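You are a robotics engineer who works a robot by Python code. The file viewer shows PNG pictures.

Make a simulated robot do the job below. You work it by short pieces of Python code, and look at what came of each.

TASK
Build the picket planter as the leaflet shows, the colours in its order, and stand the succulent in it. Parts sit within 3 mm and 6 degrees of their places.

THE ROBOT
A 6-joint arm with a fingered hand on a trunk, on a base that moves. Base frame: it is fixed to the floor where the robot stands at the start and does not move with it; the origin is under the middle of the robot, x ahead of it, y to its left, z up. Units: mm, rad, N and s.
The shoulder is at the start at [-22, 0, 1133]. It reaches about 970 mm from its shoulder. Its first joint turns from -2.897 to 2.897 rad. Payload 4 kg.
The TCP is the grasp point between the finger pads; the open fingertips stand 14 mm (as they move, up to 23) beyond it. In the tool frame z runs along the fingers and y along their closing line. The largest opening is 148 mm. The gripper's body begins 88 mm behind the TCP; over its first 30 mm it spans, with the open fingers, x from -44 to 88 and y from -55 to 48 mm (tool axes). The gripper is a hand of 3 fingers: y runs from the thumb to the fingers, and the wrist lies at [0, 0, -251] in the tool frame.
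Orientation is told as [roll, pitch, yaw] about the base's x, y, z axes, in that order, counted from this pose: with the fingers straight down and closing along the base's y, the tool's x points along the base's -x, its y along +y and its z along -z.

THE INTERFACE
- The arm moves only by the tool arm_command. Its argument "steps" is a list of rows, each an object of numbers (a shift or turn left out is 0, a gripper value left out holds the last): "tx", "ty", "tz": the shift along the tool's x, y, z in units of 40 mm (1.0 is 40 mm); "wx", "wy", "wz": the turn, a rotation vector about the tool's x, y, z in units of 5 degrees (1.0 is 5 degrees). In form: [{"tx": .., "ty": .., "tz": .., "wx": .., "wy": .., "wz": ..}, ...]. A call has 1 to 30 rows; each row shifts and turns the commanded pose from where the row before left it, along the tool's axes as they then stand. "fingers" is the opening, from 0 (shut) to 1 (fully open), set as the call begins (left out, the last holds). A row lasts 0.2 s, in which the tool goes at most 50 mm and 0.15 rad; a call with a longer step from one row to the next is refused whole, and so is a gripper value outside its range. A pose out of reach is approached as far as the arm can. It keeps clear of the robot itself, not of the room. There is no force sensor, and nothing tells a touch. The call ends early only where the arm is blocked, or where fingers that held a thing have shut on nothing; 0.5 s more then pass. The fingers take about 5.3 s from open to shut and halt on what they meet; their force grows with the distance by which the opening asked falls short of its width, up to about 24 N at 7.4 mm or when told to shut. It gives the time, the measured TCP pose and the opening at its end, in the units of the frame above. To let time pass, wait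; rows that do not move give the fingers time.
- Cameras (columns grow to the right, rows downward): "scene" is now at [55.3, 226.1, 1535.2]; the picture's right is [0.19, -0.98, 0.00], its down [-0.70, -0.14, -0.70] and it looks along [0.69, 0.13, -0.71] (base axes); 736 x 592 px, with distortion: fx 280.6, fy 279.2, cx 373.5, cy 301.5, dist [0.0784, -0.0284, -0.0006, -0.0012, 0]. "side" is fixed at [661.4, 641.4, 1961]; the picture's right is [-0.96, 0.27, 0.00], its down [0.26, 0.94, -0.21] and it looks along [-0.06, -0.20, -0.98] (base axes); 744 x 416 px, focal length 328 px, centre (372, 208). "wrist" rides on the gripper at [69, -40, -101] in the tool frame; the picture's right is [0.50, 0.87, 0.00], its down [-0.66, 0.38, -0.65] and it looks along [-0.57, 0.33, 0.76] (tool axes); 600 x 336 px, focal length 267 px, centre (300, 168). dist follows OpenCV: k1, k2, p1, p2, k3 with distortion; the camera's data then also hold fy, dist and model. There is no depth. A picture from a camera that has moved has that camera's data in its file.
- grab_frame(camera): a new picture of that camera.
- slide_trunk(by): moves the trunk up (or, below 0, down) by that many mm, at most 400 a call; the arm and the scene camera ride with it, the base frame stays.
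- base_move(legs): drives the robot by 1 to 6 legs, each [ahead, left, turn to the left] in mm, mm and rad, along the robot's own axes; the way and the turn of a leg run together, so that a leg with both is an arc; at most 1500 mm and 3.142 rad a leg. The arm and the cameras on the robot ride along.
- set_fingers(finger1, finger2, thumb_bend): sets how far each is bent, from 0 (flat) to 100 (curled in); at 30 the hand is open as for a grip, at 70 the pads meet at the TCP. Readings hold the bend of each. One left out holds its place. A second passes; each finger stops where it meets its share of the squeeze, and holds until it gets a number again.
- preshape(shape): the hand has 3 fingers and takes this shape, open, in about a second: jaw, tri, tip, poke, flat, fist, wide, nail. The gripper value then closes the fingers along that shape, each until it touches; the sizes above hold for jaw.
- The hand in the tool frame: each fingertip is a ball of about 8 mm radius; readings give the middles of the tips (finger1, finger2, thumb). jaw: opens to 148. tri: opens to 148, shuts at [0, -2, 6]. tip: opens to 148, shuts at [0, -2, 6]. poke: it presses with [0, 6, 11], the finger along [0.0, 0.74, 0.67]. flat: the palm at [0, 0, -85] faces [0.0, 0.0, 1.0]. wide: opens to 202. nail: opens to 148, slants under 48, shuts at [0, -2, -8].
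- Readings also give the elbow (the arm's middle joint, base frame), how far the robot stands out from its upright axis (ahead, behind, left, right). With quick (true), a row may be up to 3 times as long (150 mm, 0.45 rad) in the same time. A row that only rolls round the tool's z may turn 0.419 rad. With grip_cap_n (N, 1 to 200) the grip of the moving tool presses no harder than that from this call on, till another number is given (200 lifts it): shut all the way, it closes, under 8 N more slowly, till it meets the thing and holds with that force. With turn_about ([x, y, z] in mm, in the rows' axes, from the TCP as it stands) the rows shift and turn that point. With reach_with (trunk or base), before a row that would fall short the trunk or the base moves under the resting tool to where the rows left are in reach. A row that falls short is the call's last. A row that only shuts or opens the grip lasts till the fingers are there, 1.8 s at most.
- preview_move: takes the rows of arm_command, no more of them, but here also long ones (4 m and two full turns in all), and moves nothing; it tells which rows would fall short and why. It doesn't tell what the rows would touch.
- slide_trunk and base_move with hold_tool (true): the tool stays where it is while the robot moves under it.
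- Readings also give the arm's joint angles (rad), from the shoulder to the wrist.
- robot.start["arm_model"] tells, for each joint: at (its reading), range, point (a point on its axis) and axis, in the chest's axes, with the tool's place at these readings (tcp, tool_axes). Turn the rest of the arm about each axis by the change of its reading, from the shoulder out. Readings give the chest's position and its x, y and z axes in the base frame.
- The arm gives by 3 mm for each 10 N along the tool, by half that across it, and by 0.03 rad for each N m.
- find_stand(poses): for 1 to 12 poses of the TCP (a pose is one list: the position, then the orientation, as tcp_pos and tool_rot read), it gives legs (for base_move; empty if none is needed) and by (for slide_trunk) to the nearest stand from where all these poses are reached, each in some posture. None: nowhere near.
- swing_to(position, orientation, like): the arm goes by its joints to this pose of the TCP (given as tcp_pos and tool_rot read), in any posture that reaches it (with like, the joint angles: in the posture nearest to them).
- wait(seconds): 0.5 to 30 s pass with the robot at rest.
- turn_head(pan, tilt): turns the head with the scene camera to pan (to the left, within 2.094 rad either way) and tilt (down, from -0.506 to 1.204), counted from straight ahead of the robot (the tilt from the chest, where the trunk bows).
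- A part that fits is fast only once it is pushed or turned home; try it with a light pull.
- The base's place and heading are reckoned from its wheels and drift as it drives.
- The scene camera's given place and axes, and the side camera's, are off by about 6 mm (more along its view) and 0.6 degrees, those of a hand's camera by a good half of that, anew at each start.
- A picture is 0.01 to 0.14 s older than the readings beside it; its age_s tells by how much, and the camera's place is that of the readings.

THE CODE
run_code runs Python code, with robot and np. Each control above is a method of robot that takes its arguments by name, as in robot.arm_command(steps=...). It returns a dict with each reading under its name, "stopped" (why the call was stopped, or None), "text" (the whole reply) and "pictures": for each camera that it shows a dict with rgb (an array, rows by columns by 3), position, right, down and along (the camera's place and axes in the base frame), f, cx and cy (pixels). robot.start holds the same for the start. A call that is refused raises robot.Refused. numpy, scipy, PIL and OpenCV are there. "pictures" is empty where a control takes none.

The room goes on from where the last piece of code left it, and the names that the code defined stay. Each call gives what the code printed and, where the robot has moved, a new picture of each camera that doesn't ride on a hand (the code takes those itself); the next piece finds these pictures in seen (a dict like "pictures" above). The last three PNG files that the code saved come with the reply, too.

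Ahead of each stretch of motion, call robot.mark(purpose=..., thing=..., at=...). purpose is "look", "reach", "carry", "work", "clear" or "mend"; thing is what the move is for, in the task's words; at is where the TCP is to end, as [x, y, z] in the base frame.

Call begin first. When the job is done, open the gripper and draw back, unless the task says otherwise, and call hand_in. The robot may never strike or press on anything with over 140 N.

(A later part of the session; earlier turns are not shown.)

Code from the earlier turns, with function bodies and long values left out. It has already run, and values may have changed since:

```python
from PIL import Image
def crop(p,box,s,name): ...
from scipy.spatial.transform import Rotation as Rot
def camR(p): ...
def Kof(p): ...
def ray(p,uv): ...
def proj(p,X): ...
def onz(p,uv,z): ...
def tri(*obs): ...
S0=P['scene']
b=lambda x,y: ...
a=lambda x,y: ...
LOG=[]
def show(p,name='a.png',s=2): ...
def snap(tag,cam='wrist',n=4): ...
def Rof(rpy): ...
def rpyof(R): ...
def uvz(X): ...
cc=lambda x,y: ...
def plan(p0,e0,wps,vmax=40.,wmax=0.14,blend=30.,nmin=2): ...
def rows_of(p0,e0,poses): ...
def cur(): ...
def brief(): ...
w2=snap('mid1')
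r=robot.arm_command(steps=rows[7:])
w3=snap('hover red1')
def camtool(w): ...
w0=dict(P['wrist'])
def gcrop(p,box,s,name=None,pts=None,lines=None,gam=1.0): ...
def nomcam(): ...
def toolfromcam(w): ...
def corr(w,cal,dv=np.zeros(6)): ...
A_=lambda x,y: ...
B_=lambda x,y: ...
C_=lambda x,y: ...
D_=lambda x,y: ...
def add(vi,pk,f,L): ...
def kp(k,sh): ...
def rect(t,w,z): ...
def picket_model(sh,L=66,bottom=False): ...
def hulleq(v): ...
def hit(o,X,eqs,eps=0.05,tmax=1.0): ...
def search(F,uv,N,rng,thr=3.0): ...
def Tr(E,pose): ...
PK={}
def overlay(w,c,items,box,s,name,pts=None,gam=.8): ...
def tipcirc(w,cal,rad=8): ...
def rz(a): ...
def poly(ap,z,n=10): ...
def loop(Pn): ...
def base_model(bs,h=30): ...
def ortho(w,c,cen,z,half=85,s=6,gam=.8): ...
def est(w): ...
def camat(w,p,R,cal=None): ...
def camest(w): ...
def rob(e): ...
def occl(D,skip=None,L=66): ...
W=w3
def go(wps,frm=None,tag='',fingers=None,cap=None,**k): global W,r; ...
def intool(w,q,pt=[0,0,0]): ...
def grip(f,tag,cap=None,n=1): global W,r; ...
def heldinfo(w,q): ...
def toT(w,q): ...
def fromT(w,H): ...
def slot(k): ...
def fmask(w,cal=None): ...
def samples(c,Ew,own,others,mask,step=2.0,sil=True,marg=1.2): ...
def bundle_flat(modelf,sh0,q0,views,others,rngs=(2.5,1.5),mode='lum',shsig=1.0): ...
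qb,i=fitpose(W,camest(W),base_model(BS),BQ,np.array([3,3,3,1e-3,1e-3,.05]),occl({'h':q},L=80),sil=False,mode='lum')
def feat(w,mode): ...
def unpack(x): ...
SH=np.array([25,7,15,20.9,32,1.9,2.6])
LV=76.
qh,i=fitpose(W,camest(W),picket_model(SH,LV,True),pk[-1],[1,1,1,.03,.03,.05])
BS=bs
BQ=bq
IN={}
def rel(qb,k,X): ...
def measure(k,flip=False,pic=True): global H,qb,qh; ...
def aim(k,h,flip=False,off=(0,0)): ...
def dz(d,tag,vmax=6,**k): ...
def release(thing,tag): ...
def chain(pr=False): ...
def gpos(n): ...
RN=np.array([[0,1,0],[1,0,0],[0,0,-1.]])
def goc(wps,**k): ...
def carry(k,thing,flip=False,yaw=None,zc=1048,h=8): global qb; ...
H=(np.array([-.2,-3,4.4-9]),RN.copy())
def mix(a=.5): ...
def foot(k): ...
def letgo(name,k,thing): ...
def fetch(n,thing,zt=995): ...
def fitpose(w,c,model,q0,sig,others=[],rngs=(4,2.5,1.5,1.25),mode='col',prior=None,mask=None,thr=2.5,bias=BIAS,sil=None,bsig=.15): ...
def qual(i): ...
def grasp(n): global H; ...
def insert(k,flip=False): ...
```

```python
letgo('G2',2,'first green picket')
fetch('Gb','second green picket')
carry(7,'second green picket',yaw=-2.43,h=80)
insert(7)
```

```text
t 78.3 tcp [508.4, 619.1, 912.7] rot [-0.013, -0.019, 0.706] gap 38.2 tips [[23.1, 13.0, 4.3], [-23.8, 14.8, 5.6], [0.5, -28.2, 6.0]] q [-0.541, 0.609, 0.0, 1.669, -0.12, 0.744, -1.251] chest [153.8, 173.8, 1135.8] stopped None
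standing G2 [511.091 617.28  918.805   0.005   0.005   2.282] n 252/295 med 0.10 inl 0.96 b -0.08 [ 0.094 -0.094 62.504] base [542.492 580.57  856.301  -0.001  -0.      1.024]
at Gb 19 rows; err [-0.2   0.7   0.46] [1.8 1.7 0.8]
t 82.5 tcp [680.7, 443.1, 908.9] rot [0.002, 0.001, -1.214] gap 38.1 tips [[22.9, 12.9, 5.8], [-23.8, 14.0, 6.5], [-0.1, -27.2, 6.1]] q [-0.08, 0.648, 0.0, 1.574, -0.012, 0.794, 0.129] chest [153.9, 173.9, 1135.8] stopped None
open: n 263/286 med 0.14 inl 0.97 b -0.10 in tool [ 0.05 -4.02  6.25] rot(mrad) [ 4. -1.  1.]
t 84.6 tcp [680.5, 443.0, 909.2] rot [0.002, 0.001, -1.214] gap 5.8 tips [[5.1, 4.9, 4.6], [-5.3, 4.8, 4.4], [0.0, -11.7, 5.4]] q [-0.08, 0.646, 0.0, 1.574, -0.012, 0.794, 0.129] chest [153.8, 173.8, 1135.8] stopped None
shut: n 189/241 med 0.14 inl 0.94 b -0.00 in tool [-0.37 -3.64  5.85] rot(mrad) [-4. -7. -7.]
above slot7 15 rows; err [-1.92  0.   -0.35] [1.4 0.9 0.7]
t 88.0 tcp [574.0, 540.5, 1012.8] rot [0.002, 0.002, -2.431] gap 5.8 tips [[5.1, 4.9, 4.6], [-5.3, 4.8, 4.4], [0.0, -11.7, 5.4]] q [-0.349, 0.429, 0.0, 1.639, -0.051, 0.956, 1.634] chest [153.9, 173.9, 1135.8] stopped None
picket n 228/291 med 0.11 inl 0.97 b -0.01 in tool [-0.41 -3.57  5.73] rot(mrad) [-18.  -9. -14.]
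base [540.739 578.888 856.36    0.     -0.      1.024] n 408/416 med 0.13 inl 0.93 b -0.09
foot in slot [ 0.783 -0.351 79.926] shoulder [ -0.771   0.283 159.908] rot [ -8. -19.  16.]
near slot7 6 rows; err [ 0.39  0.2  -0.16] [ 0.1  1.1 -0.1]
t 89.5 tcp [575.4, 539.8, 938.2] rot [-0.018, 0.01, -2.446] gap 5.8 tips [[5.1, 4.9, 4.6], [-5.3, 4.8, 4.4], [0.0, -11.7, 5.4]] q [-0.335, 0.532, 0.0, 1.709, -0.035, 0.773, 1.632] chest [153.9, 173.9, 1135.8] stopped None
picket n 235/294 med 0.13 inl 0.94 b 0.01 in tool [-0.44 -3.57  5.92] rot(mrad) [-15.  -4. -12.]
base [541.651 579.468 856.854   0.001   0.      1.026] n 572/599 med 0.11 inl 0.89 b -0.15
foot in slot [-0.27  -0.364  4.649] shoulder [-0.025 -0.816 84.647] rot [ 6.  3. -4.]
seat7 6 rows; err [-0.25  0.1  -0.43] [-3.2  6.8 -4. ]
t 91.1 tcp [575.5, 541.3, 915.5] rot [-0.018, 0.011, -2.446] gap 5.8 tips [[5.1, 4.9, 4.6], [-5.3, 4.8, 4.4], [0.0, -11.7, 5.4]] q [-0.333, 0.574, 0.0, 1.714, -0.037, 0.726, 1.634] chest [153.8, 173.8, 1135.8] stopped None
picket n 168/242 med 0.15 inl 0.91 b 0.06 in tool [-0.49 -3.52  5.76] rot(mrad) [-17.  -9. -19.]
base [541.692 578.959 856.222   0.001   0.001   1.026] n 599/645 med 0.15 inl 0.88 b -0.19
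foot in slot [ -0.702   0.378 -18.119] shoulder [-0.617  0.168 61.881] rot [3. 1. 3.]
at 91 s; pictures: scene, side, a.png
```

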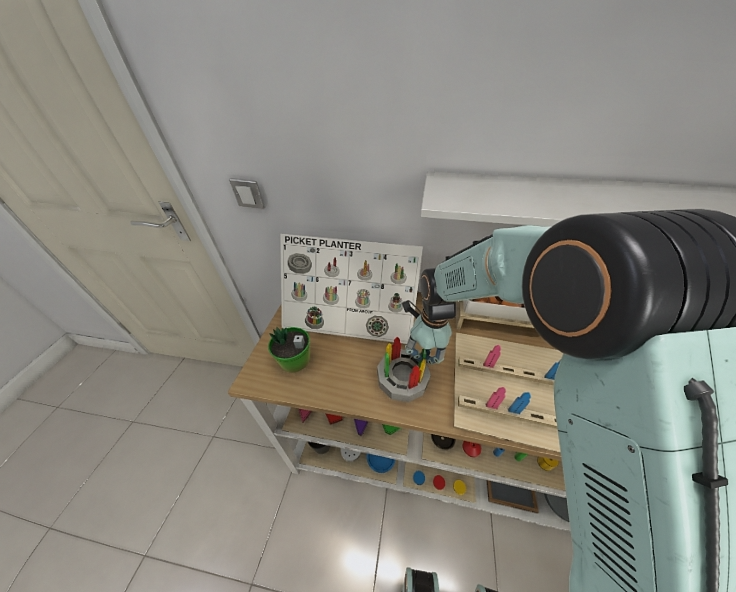

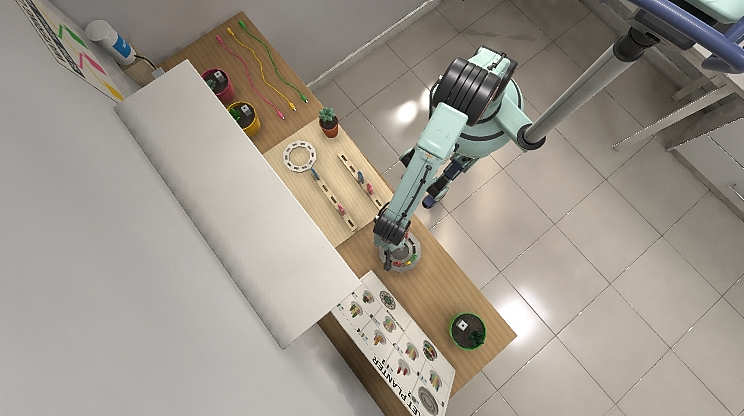

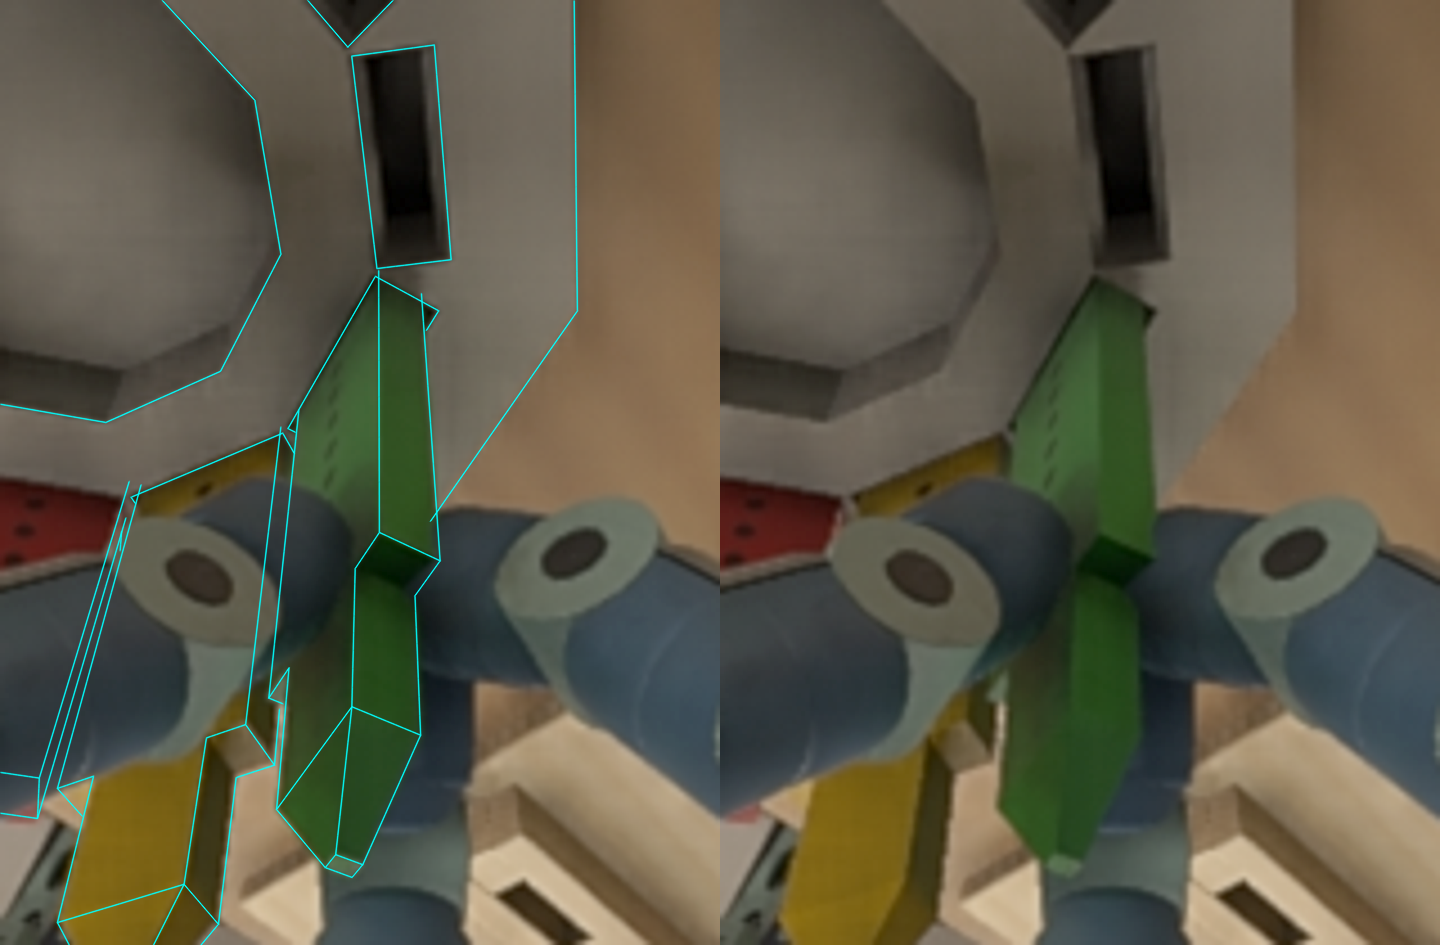

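```python
def near(k):
    f=foot(k);assert np.hypot(*f[:2])<7,f
    go([aim(k,f[2]-12),aim(k,5.5)],frm=mix(.7),tag='near slot%d'%k,vmax=20,blend=4);measure(k)
letgo('G7',7,'second green picket')
fetch('Bb','first blue picket')
carry(3,'first blue picket',yaw=1.338,h=80)
near(3)
```

```text
t 92.3 tcp [575.5, 541.2, 915.3] rot [-0.018, 0.011, -2.446] gap 39.8 tips [[22.8, 13.2, 5.6], [-23.4, 13.8, 5.4], [0.3, -26.2, 5.7]] q [-0.333, 0.574, 0.0, 1.714, -0.037, 0.726, 1.634] chest [153.8, 173.8, 1135.8] stopped None
standing G7 [573.074 542.933 918.073   0.016   0.009  -0.865] n 231/284 med 0.12 inl 0.95 b -0.12 [-0.415  0.239 61.887] base [541.666 578.966 856.186   0.001   0.      1.026]
at Bb 15 rows; err [-0.35  0.36  0.67] [-4.4 -2.5 -3.2]
t 95.8 tcp [753.3, 249.2, 908.2] rot [-0.005, -0.002, -1.218] gap 39.1 tips [[22.8, 13.2, 5.6], [-23.6, 14.2, 6.1], [0.3, -26.2, 5.7]] q [0.29, 0.682, 0.0, 1.513, 0.044, 0.829, -0.271] chest [153.9, 173.8, 1135.8] stopped None
open: n 257/287 med 0.13 inl 0.96 b -0.12 in tool [-0.22 -2.79  6.27] rot(mrad) [ 1.  7. -4.]
t 98.0 tcp [753.4, 249.2, 908.0] rot [-0.003, -0.002, -1.218] gap 9.0 tips [[4.6, 3.9, 4.3], [-4.9, 4.7, 3.6], [-0.4, -12.3, 5.0]] q [0.29, 0.682, 0.0, 1.513, 0.044, 0.827, -0.271] chest [153.8, 173.8, 1135.8] stopped None
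shut: n 189/251 med 0.13 inl 0.94 b -0.00 in tool [-0.94 -4.3   5.36] rot(mrad) [-17.  27.   2.]
above slot3 24 rows; err [-1.16  0.45 -0.87] [ 4.7 -2.  -0.7]
t 103.3 tcp [488.8, 592.0, 1011.9] rot [0.005, -0.002, 1.338] gap 9.0 tips [[4.6, 3.9, 4.3], [-4.9, 4.7, 3.6], [-0.4, -12.3, 5.0]] q [-0.541, 0.391, 0.0, 1.724, -0.073, 0.92, -1.927] chest [153.8, 173.7, 1135.8] stopped None
picket n 287/303 med 0.13 inl 0.96 b -0.05 in tool [-0.52 -4.56  4.46] rot(mrad) [-22.  17.  -4.]
base [541.85  580.676 856.156  -0.      0.      1.025] n 391/403 med 0.11 inl 0.96 b -0.12
foot in slot [ 3.182  1.88  80.387] shoulder [  1.057   0.689 160.35 ] rot [ 15. -27.   2.]
near slot3 6 rows; err [-0.98  0.58 -0.23] [-0.8 -0.6  0.7]
t 104.9 tcp [489.3, 592.7, 936.5] rot [-0.022, -0.017, 1.337] gap 9.0 tips [[4.6, 3.9, 4.3], [-4.9, 4.7, 3.6], [-0.4, -12.3, 5.0]] q [-0.541, 0.499, 0.0, 1.799, -0.119, 0.71, -1.881] chest [153.8, 173.7, 1135.8] stopped None
picket n 273/305 med 0.13 inl 0.97 b -0.05 in tool [-0.45 -4.58  4.58] rot(mrad) [-20.  20.  -4.]
base [541.295 580.453 856.75   -0.      0.      1.025] n 504/551 med 0.14 inl 0.93 b -0.14
foot in slot [ 0.374 -0.38   4.563] shoulder [ 0.594 -0.628 84.562] rot [3. 3. 2.]
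at 105 s; pictures: scene, side, a.png
```

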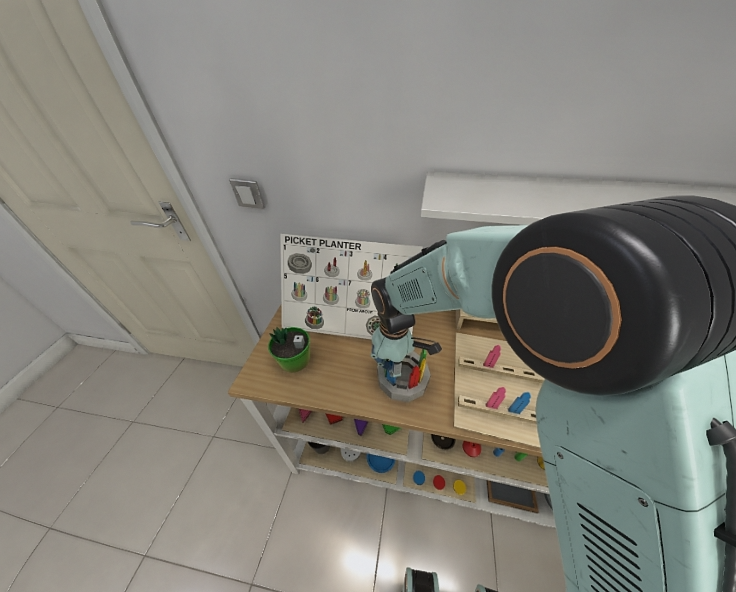

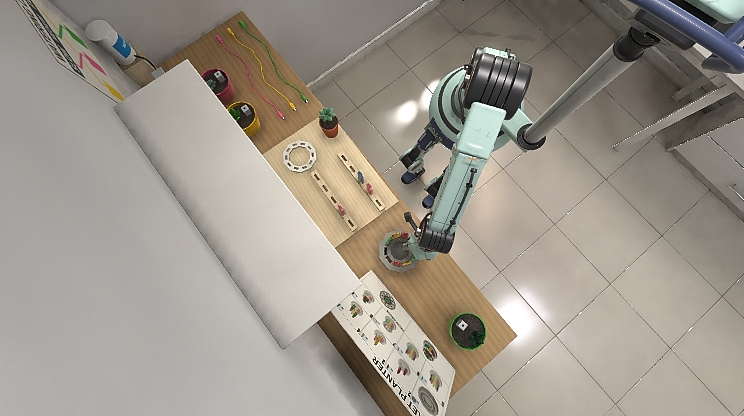

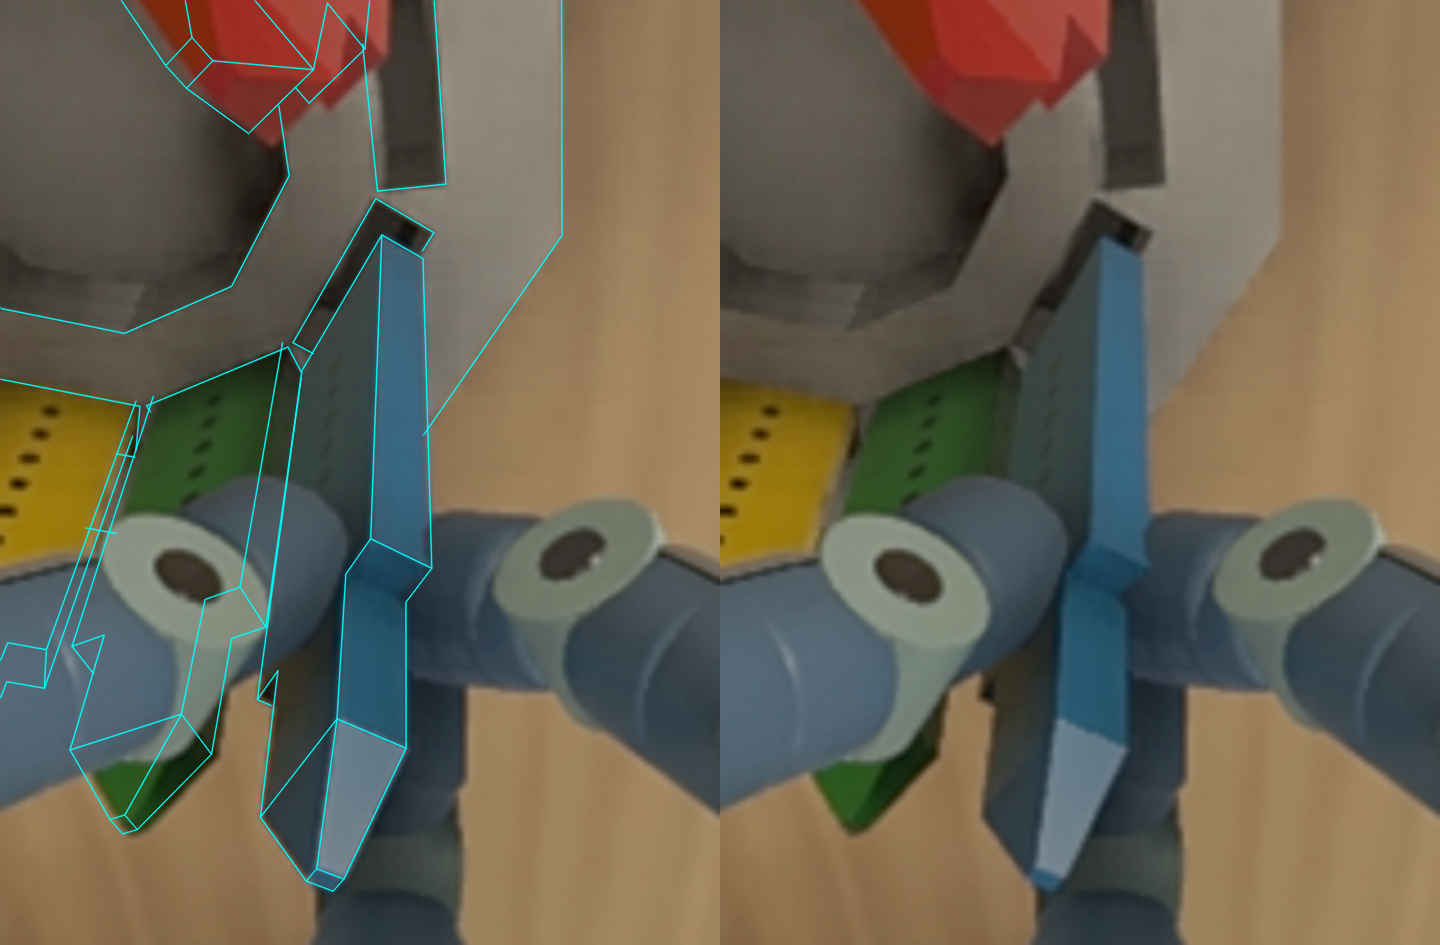

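```python
def nominal(q=None):
    q=BQ if q is None else q
    for n in IN:
        a=q[5]+int(n[1])*np.pi/5;IN[n]=np.r_[q[:3]+rz(a)@[BS[2],0,62.5],0,0,a]
BQ[:2]=[541.8,579.8];nominal()
insert(3)
letgo('B3',3,'first blue picket');nominal()
fetch('Bf','second blue picket')
carry(8,'second blue picket',yaw=-1.80,h=80)
insert(8)
```

```text
seat3 6 rows; err [0.29 0.01 0.95] [-2.4  1.5  2.2]
t 106.3 tcp [489.9, 591.7, 914.6] rot [-0.022, -0.019, 1.337] gap 9.0 tips [[4.6, 3.9, 4.3], [-4.9, 4.7, 3.6], [-0.4, -12.3, 5.0]] q [-0.538, 0.539, 0.0, 1.808, -0.126, 0.663, -1.876] chest [153.8, 173.7, 1135.9] stopped None
picket n 230/258 med 0.15 inl 0.96 b 0.02 in tool [-0.6  -4.49  4.66] rot(mrad) [-18.  24.  -8.]
base [541.715 580.116 856.671  -0.     -0.      1.026] n 520/564 med 0.16 inl 0.94 b -0.13
foot in slot [ -0.001  -0.169 -17.542] shoulder [ 0.326 -0.543 62.456] rot [5. 4. 5.]
t 107.7 tcp [489.9, 592.6, 914.1] rot [-0.022, -0.019, 1.337] gap 37.5 tips [[23.2, 13.6, 5.5], [-22.9, 13.3, 5.6], [-0.3, -27.4, 6.2]] q [-0.538, 0.541, 0.0, 1.808, -0.126, 0.661, -1.876] chest [153.8, 173.8, 1135.8] stopped None
standing B3 [495.03  592.196 919.037   0.006   0.005   2.912] n 268/293 med 0.15 inl 0.97 b -0.03 [ 0.203 -0.435 62.241] base [542.069 580.722 856.796  -0.     -0.      1.026]
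at Bf 24 rows; err [-0.54  1.1  -0.33] [-0.9  2.   3.7]
t 113.0 tcp [604.7, 304.8, 907.3] rot [0.0, 0.002, -1.212] gap 37.8 tips [[23.2, 13.6, 5.5], [-23.3, 13.1, 6.4], [-0.3, -27.4, 6.2]] q [0.126, 0.422, 0.0, 2.042, 0.033, 0.555, -0.113] chest [153.7, 173.8, 1135.8] stopped None
open: n 261/287 med 0.13 inl 0.95 b -0.15 in tool [-1.08 -3.93  5.49] rot(mrad) [-0. -1.  6.]
t 114.7 tcp [604.7, 304.5, 907.1] rot [-0.004, 0.002, -1.208] gap 10.4 tips [[4.7, 7.2, 1.6], [-5.7, 6.7, 3.2], [-0.1, -10.8, 5.1]] q [0.126, 0.424, 0.0, 2.04, 0.033, 0.557, -0.113] chest [153.7, 173.8, 1135.8] stopped None
shut: n 99/239 med 0.23 inl 0.85 b -0.08 in tool [-1.6  -2.15  4.86] rot(mrad) [ 2. -9. 29.]
above slot8 13 rows; err [ 0.08  0.83 -1.65] [-3.8 -0.2  1.9]
t 117.7 tcp [592.4, 571.3, 1011.4] rot [-0.004, 0.0, -1.801] gap 9.5 tips [[5.6, 7.0, 3.2], [-5.6, 6.0, 3.4], [-0.1, -10.8, 5.1]] q [-0.368, 0.51, 0.0, 1.503, -0.049, 1.016, 1.021] chest [153.8, 173.9, 1135.8] stopped None
picket n 177/293 med 0.12 inl 0.95 b -0.03 in tool [-1.08 -2.01  4.13] rot(mrad) [-15.  -6.  -1.]
base [542.172 579.284 855.898   0.     -0.      1.026] n 394/399 med 0.15 inl 0.89 b -0.15
foot in slot [ 0.895  1.235 79.691] shoulder [  0.041   1.763 159.685] rot [ -7. -11.   1.]
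near slot8 6 rows; err [-0.86 -0.1   0.94] [5.5 1.  2.1]
t 119.4 tcp [591.2, 567.7, 937.4] rot [-0.008, 0.007, -1.8] gap 9.5 tips [[5.6, 7.0, 3.2], [-5.6, 6.0, 3.4], [-0.1, -10.8, 5.1]] q [-0.356, 0.607, 0.0, 1.567, -0.042, 0.848, 1.011] chest [153.8, 173.8, 1135.8] stopped None
picket n 180/294 med 0.13 inl 0.95 b -0.03 in tool [-0.91 -2.13  4.06] rot(mrad) [-13.  -3.  -0.]
base [541.233 579.079 856.852   0.      0.001   1.026] n 419/454 med 0.12 inl 0.91 b -0.10
foot in slot [0.236 0.573 5.554] shoulder [-0.076  0.239 85.553] rot [ 4. -4.  2.]
seat8 6 rows; err [-0.01  0.4   1.15] [-1.5 -1.9 -0.7]
t 120.9 tcp [590.8, 568.1, 914.0] rot [-0.014, 0.001, -1.803] gap 9.6 tips [[5.2, 5.8, 3.5], [-5.6, 6.0, 3.4], [-0.1, -10.8, 5.1]] q [-0.353, 0.649, 0.0, 1.566, -0.04, 0.815, 1.009] chest [153.8, 173.8, 1135.9] stopped None
picket n 135/248 med 0.18 inl 0.92 b 0.00 in tool [-0.92 -2.17  4.05] rot(mrad) [-11.   1.   1.]
base [541.236 579.205 857.245   0.      0.001   1.024] n 416/449 med 0.18 inl 0.86 b -0.07
foot in slot [ -0.339   0.483 -17.738] shoulder [-0.087  0.313 62.261] rot [ 2.  3. -1.]
at 121 s; pictures: scene, side, a.png
```

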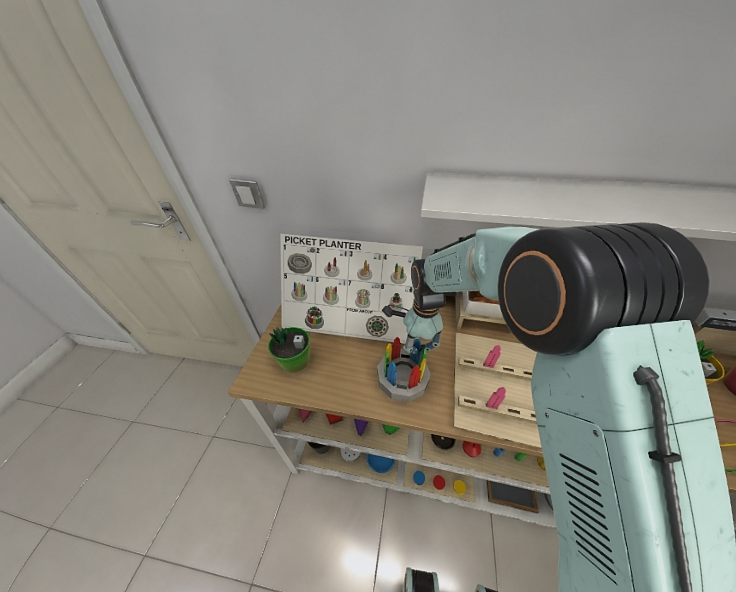

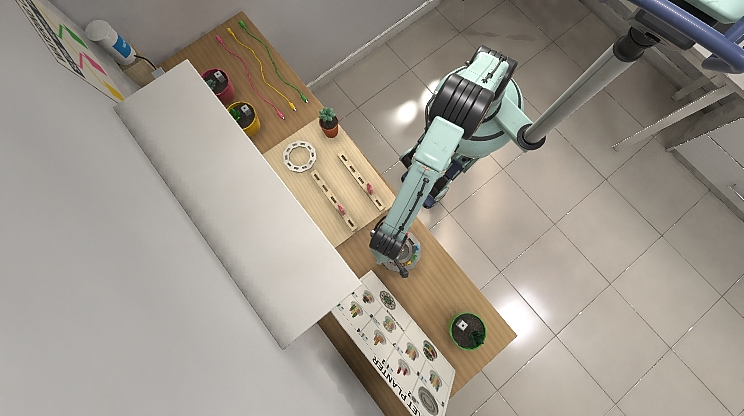

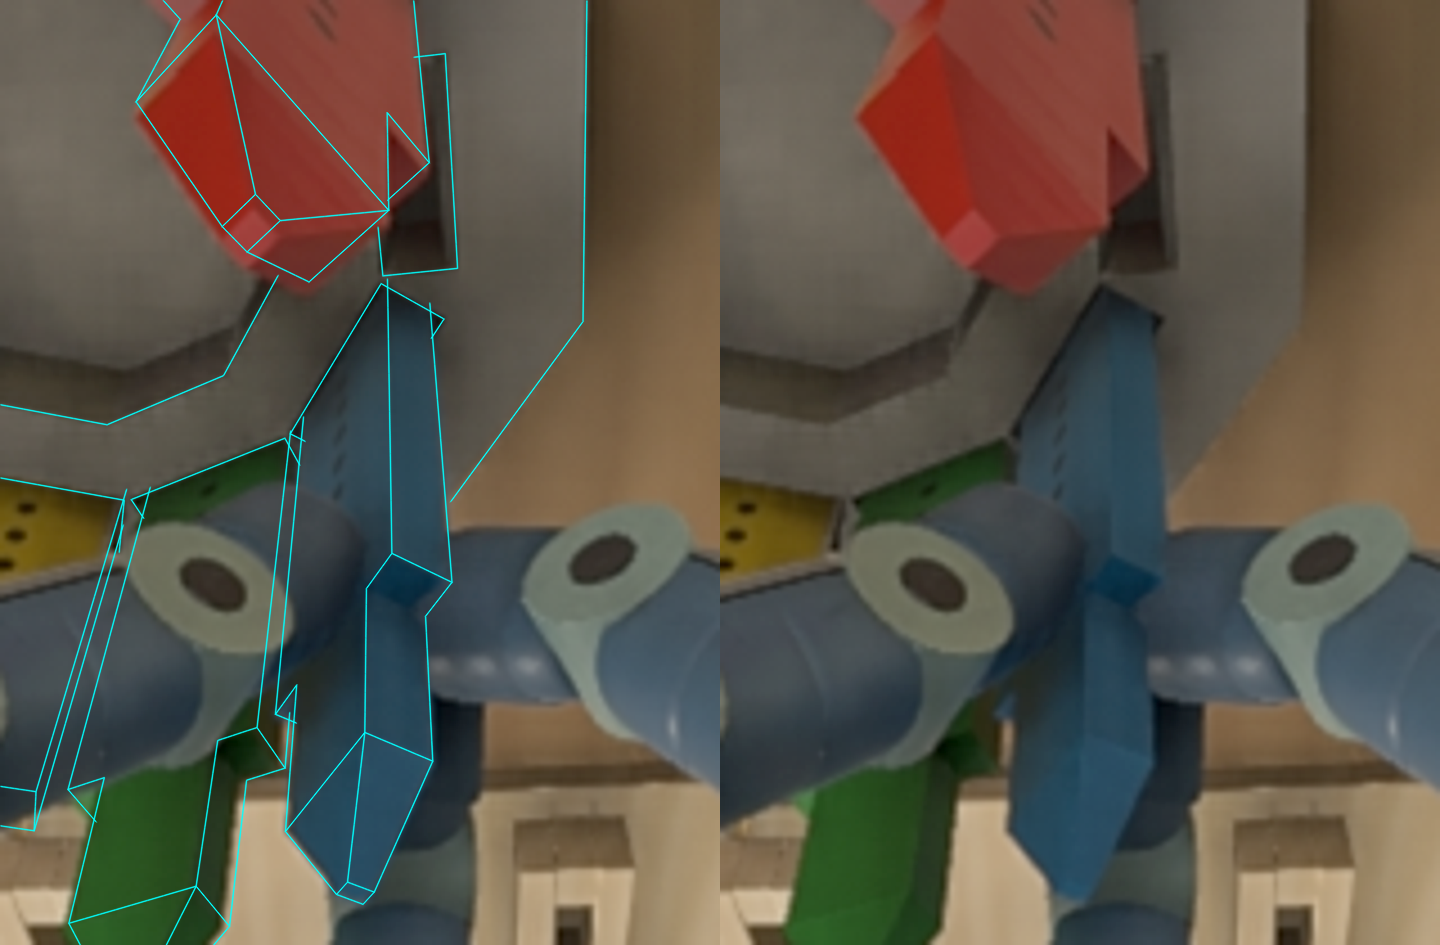

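```python
def measure(k,flip=False,pic=True):
    global H,qh,qb
    c=camest(W);q0=fromT(W,H);Lv=min(LV,q0[2]-BQ[2]-1.5)
    sg=[.7,.7,.7,.03,.03,.05] if W['tag'].startswith('above') else [.3,.3,.4,.004,.004,.01]
    qh,i=fitpose(W,c,picket_model(SH,Lv,Lv==LV),q0,sg,occl(IN));H=toT(W,qh)
    qb,j=fitpose(W,c,base_model(BS),BQ,[2,2,.3,1e-3,1e-3,.02],occl({'h':qh},L=Lv+2)+occl(IN),sil=False,mode='lum',bias=0,rngs=(3,2,1.25))
    Rp=rz(qb[5]+k*np.pi/5).T@Rot.from_euler('xyz',qh[3:]).as_matrix()@rz(np.pi*flip)
    print('picket',qual(i),heldinfo(W,qh));print('base',qb,qual(j))
    print('foot in slot',rel(qb,k,Tr(np.array([0,0,-80.]),qh)),'shoulder',rel(qb,k,qh[:3]),'rot',(Rot.from_matrix(Rp).as_rotvec()*1e3).round())
    if pic:
        a_=overlay(W,c,[(*picket_model(SH,LV,True),qh),(*base_model(BS),qb)]+[(*picket_model(SH,LV),q) for q in IN.values()],(220,20,380,230),4.5,None)
        Image.fromarray(np.hstack([a_,gcrop(W,(220,20,380,230),4.5,gam=.8)])).save('a.png')
letgo('B8',8,'second blue picket');nominal()
fetch('Pf','first pink picket')
carry(4,'first pink picket',yaw=1.967,h=80)
near(4)
```

```text
t 122.1 tcp [590.7, 568.1, 913.7] rot [-0.014, 0.001, -1.803] gap 37.5 tips [[22.7, 14.0, 6.1], [-22.3, 12.7, 5.2], [0.3, -27.3, 6.4]] q [-0.354, 0.649, 0.0, 1.567, -0.04, 0.815, 1.009] chest [153.8, 173.8, 1135.8] stopped None
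standing B8 [588.201 568.14  919.733   0.008   0.007  -0.245] n 180/292 med 0.11 inl 0.92 b -0.17 [ 0.029  0.077 62.438] base [541.252 579.237 857.295   0.      0.      1.023]
at Pf 11 rows; err [ 0.47 -0.05 -0.63] [ 1.8  2.5 -3. ]
t 124.8 tcp [587.1, 353.2, 907.2] rot [0.002, 0.003, -1.218] gap 36.8 tips [[22.7, 14.0, 6.1], [-22.8, 14.0, 6.5], [0.3, -27.3, 6.4]] q [0.007, 0.419, 0.0, 2.051, 0.005, 0.546, 0.033] chest [153.8, 173.9, 1135.8] stopped None
open: n 252/288 med 0.14 inl 0.98 b -0.09 in tool [-0.16 -4.49  5.06] rot(mrad) [ 5. -0. -4.]
t 126.5 tcp [586.7, 353.1, 906.7] rot [0.0, 0.003, -1.218] gap 9.9 tips [[6.1, 7.0, 2.3], [-4.9, 7.1, 2.8], [0.3, -10.0, 4.6]] q [0.007, 0.419, 0.0, 2.051, 0.005, 0.546, 0.035] chest [153.7, 173.8, 1135.8] stopped None
shut: n 145/243 med 0.13 inl 0.88 b -0.02 in tool [-0.47 -1.87  4.21] rot(mrad) [21. -4.  7.]
above slot4 29 rows; err [-0.66  1.   -0.24] [ 3.2 -2.2 -2.9]
t 132.7 tcp [494.3, 561.0, 1010.9] rot [0.004, -0.002, 1.964] gap 9.1 tips [[5.4, 5.9, 1.7], [-4.9, 6.6, 3.2], [-0.2, -11.7, 4.9]] q [-0.496, 0.342, 0.0, 1.808, -0.072, 0.883, -2.597] chest [153.9, 173.9, 1135.8] stopped None
picket n 225/294 med 0.11 inl 0.95 b -0.02 in tool [-0.23 -2.45  3.7 ] rot(mrad) [-19.  -3.  -2.]
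base [542.045 581.168 856.473  -0.      0.      1.026] n 246/255 med 0.13 inl 0.88 b 0.00
foot in slot [ 2.605 -0.189 80.306] shoulder [  0.802   0.197 160.285] rot [ -5. -23.  -2.]
near slot4 6 rows; err [ 0.32  0.38 -1.03] [-1.6 -5.1  3.4]
t 134.2 tcp [495.6, 562.0, 936.4] rot [-0.021, -0.003, 1.97] gap 9.1 tips [[5.4, 5.9, 1.7], [-4.9, 6.6, 3.2], [-0.2, -11.7, 4.9]] q [-0.492, 0.463, 0.0, 1.869, -0.106, 0.684, -2.571] chest [153.9, 173.9, 1135.8] stopped None
picket n 188/245 med 0.12 inl 0.96 b -0.02 in tool [-0.13 -2.56  3.66] rot(mrad) [-20.  -1.  -1.]
base [542.198 580.055 856.325  -0.     -0.      1.028] n 382/413 med 0.22 inl 0.80 b -0.10
foot in slot [-0.952 -1.592  4.671] shoulder [-0.841 -1.33  84.67 ] rot [-3.  1.  0.]
at 134 s; pictures: scene, side, a.png
```

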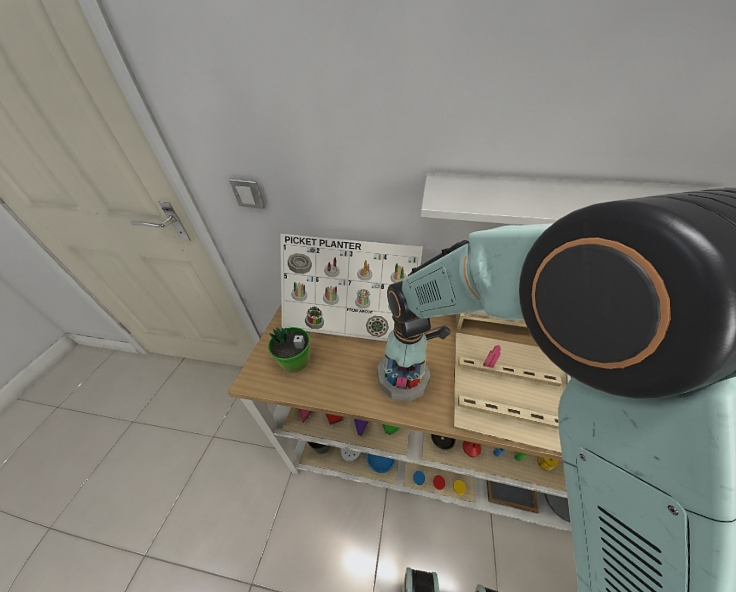

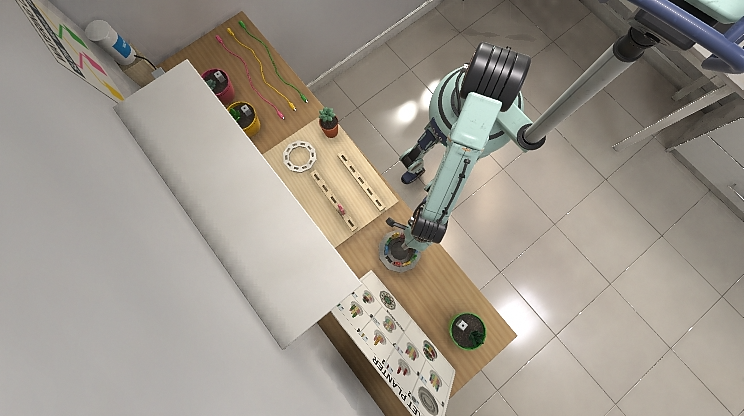

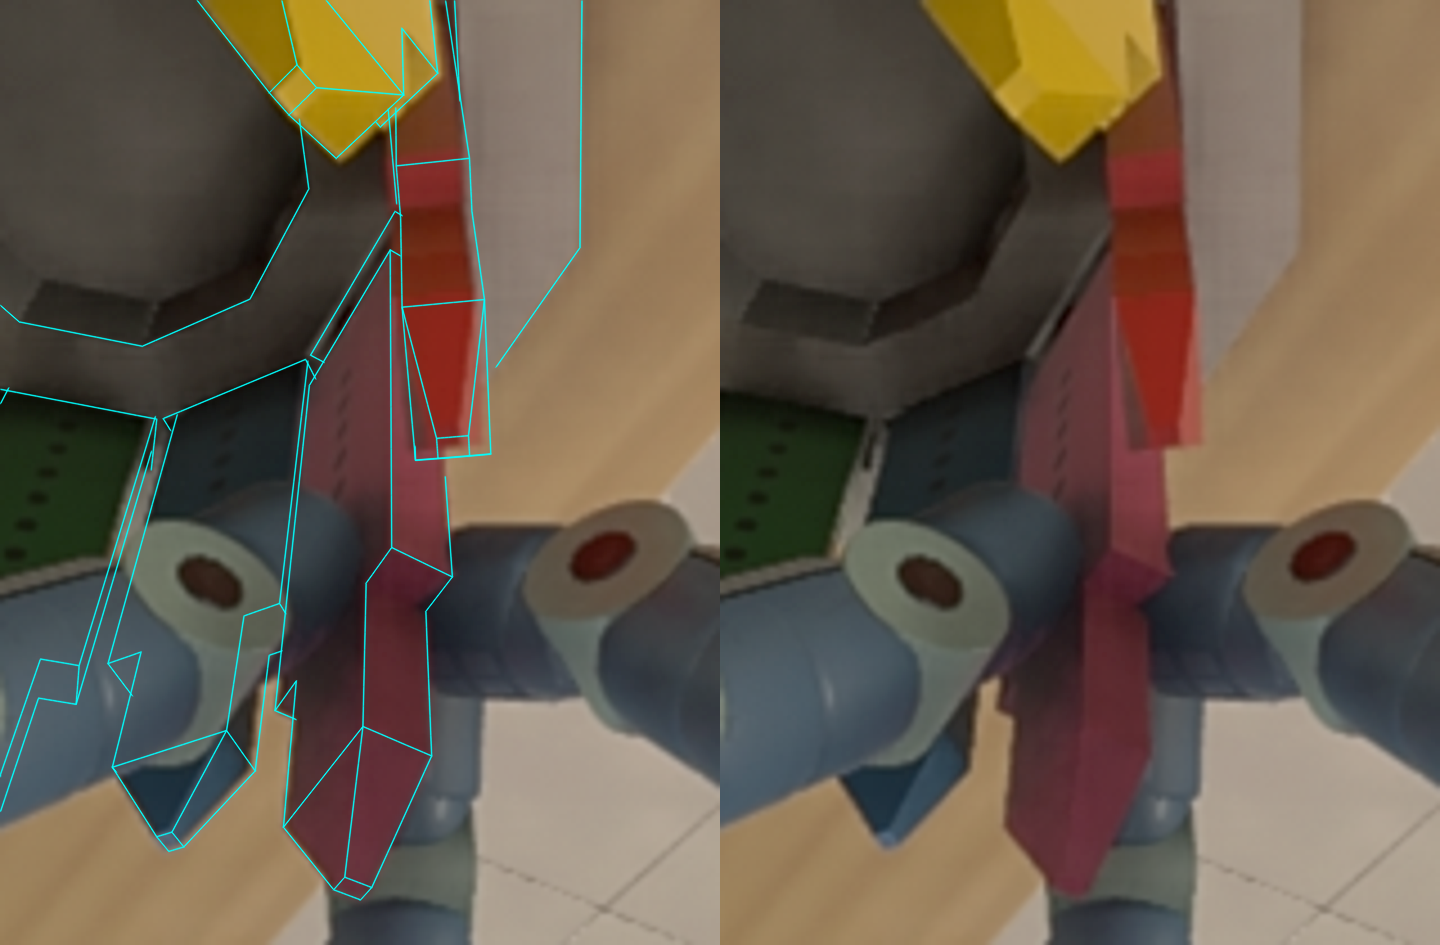

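```python
insert(4)
letgo('P4',4,'first pink picket');nominal()
fetch('Pb','second pink picket')
carry(9,'second pink picket',yaw=-1.175,h=80)
insert(9)
```

```text
seat4 6 rows; err [-0.8   0.68  0.88] [-2.6 -3.3  0.5]
t 135.8 tcp [494.2, 560.7, 914.0] rot [-0.023, -0.003, 1.97] gap 9.2 tips [[4.9, 6.2, 2.0], [-4.9, 6.6, 3.2], [-0.2, -11.7, 4.9]] q [-0.489, 0.503, 0.0, 1.881, -0.113, 0.63, -2.567] chest [153.8, 173.8, 1135.9] stopped None
picket n 108/170 med 0.14 inl 0.92 b -0.09 in tool [-0.16 -2.64  3.43] rot(mrad) [-19.   1.  -1.]
base [541.3   580.612 856.843  -0.     -0.      1.027] n 327/376 med 0.18 inl 0.83 b -0.13
foot in slot [ -0.45   -0.17  -17.905] shoulder [-0.195 -0.007 62.095] rot [-2.  3.  2.]
t 137.1 tcp [495.1, 561.1, 912.4] rot [-0.021, -0.003, 1.97] gap 39.8 tips [[23.6, 12.6, 6.0], [-23.2, 13.5, 4.8], [0.0, -28.0, 6.2]] q [-0.489, 0.503, 0.0, 1.883, -0.113, 0.63, -2.567] chest [153.8, 173.8, 1135.8] stopped None
standing P4 [496.961 562.304 919.251   0.001   0.008  -2.745] n 118/201 med 0.13 inl 0.92 b -0.10 [ 0.154 -0.485 62.19 ] base [541.691 580.712 857.06   -0.     -0.      1.029]
at Pb 28 rows; err [0.41 1.43 0.1 ] [3.  7.4 1.7]
t 143.3 tcp [699.8, 395.8, 908.5] rot [0.003, 0.008, -1.213] gap 40.0 tips [[23.6, 12.6, 6.0], [-23.2, 13.5, 4.8], [0.0, -28.0, 6.2]] q [0.014, 0.641, 0.0, 1.592, 0.01, 0.782, 0.021] chest [153.8, 173.8, 1135.8] stopped None
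open: n 254/288 med 0.13 inl 0.96 b -0.02 in tool [-0.99 -3.97  5.66] rot(mrad) [ 9.  2. -4.]
t 145.2 tcp [699.4, 395.7, 908.7] rot [0.002, 0.008, -1.213] gap 11.6 tips [[4.2, 6.3, 1.9], [-5.5, 6.3, 3.2], [-0.3, -9.6, 5.3]] q [0.014, 0.641, 0.0, 1.592, 0.01, 0.784, 0.019] chest [153.8, 173.8, 1135.8] stopped None
shut: n 198/245 med 0.15 inl 0.94 b 0.07 in tool [-1.47 -2.04  4.4 ] rot(mrad) [17. 13. -2.]
above slot9 12 rows; err [-0.74 -0.25  0.1 ] [-0.3 -1.6 -4.3]
t 148.2 tcp [587.4, 600.6, 1011.6] rot [-0.001, -0.002, -1.179] gap 10.6 tips [[5.3, 4.6, 2.9], [-6.3, 5.5, 2.8], [0.3, -11.8, 5.2]] q [-0.414, 0.555, 0.0, 1.422, -0.059, 1.051, 0.447] chest [153.8, 173.8, 1135.8] stopped None
picket n 248/303 med 0.13 inl 0.96 b 0.04 in tool [-1.55 -3.68  4.77] rot(mrad) [ 1. 14. 29.]
base [542.019 579.521 856.368   0.      0.      1.02 ] n 266/274 med 0.17 inl 0.92 b -0.09
foot in slot [-1.998  1.424 79.873] shoulder [ -1.905   0.403 159.866] rot [ 13.   1. -29.]
near slot9 6 rows; err [1.04 0.46 0.68] [1.6 3.5 2.9]
t 149.8 tcp [590.3, 601.4, 938.3] rot [0.003, -0.011, -1.147] gap 10.9 tips [[5.3, 4.6, 2.9], [-6.3, 5.5, 2.8], [0.3, -11.8, 5.2]] q [-0.41, 0.66, 0.0, 1.464, -0.075, 0.906, 0.431] chest [153.8, 173.9, 1135.8] stopped None
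picket n 165/224 med 0.15 inl 0.97 b 0.07 in tool [-1.4  -3.76  4.66] rot(mrad) [ 6. 14. 25.]
base [543.606 578.463 856.99   -0.     -0.      1.029] n 260/281 med 0.17 inl 0.84 b 0.00
foot in slot [-0.212  1.604  5.657] shoulder [ 0.041  1.321 85.657] rot [ 4.  3. -2.]
seat9 6 rows; err [-0.78  0.39 -0.38] [-2.8 -2.7 -1. ]
t 151.1 tcp [590.2, 601.3, 914.0] rot [0.003, -0.017, -1.145] gap 11.0 tips [[5.3, 4.6, 2.9], [-6.3, 5.5, 2.8], [0.3, -11.8, 5.2]] q [-0.41, 0.696, 0.0, 1.471, -0.089, 0.864, 0.442] chest [153.8, 173.8, 1135.9] stopped None
picket n 114/170 med 0.18 inl 0.93 b 0.03 in tool [-1.36 -3.74  4.28] rot(mrad) [ 9. 15. 28.]
base [542.229 578.972 856.011   0.     -0.      1.027] n 284/291 med 0.17 inl 0.87 b -0.10
foot in slot [  0.084  -0.36  -17.514] shoulder [ 0.565 -0.204 62.484] rot [-2.  6. -2.]
at 151 s; pictures: scene, side, a.png
```

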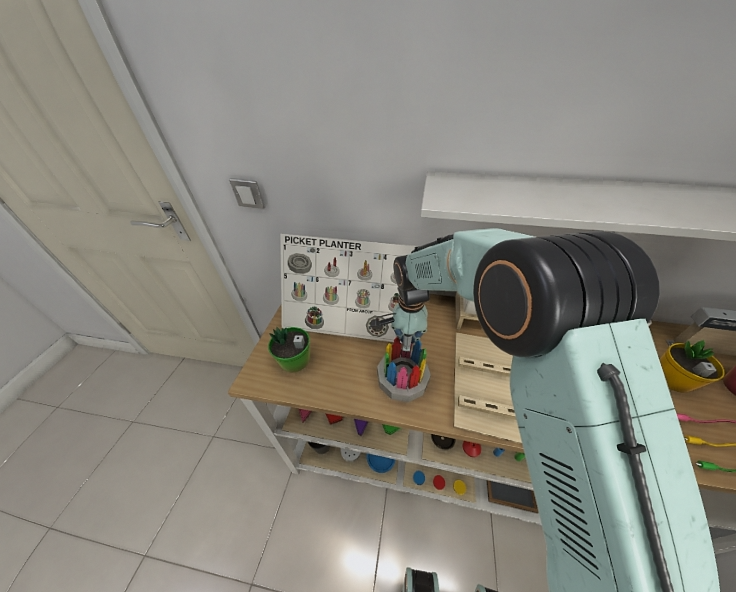

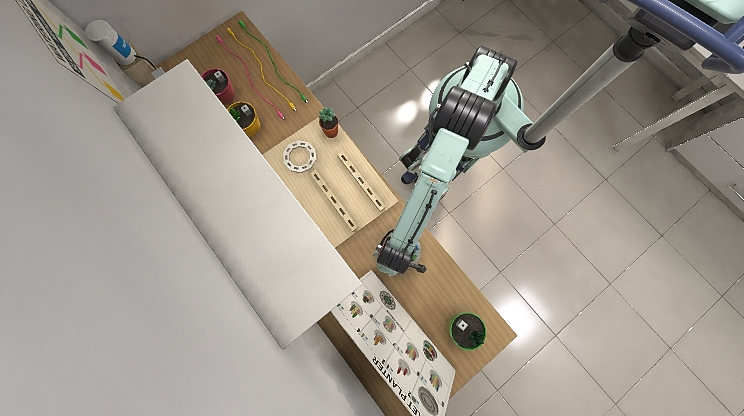

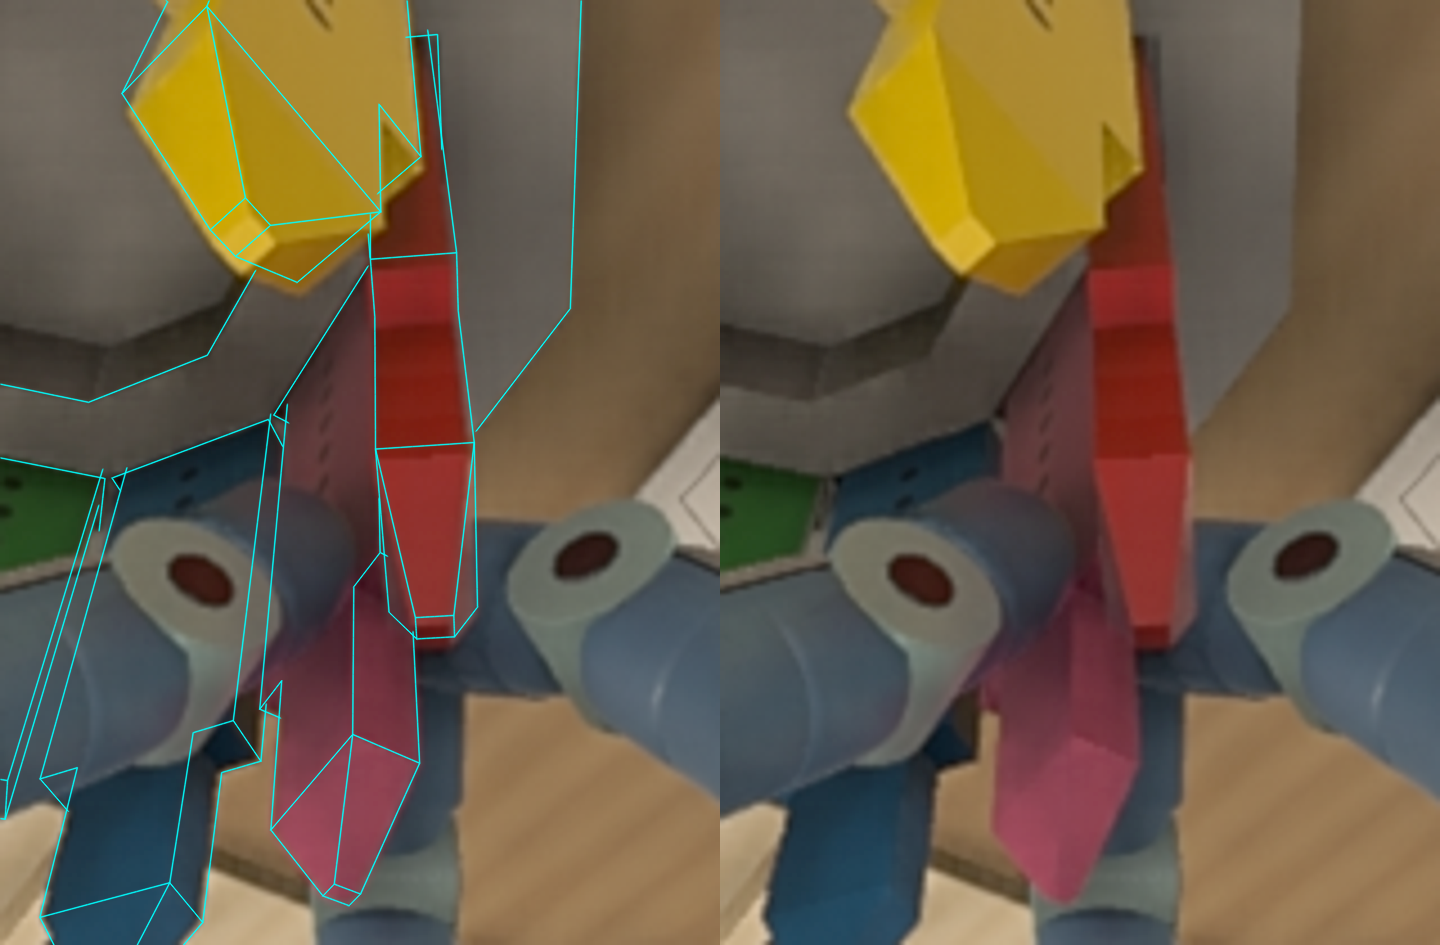

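```python
T_={w['tag']:w for w in LOG if w['cam']=='wrist'}
vs=[w2,w3,T_['hover Rf'],T_['at Rf'],T_['at Bb'],T_['at Gf']]
ims=[ortho(w,camest(w),[794,150],838,half=80,s=3) for w in vs]
Image.fromarray(np.vstack([np.hstack(ims[:3]),np.hstack(ims[3:])])).save('a.png')
Image.fromarray(np.vstack([np.hstack([T_[a]['rgb'],T_[b]['rgb']]) for a,b in (('at Rf','grip Rf'),('at Gf','grip Gf'),('at Bb','grip Bf'))])).save('b.png')
Image.fromarray(np.hstack([gcrop(S0,(435,285,480,342),14),gcrop(w0,(240,135,310,249),7)])).save('c.png')
```

```text
at 151 s; pictures: a.png, b.png, c.png
```

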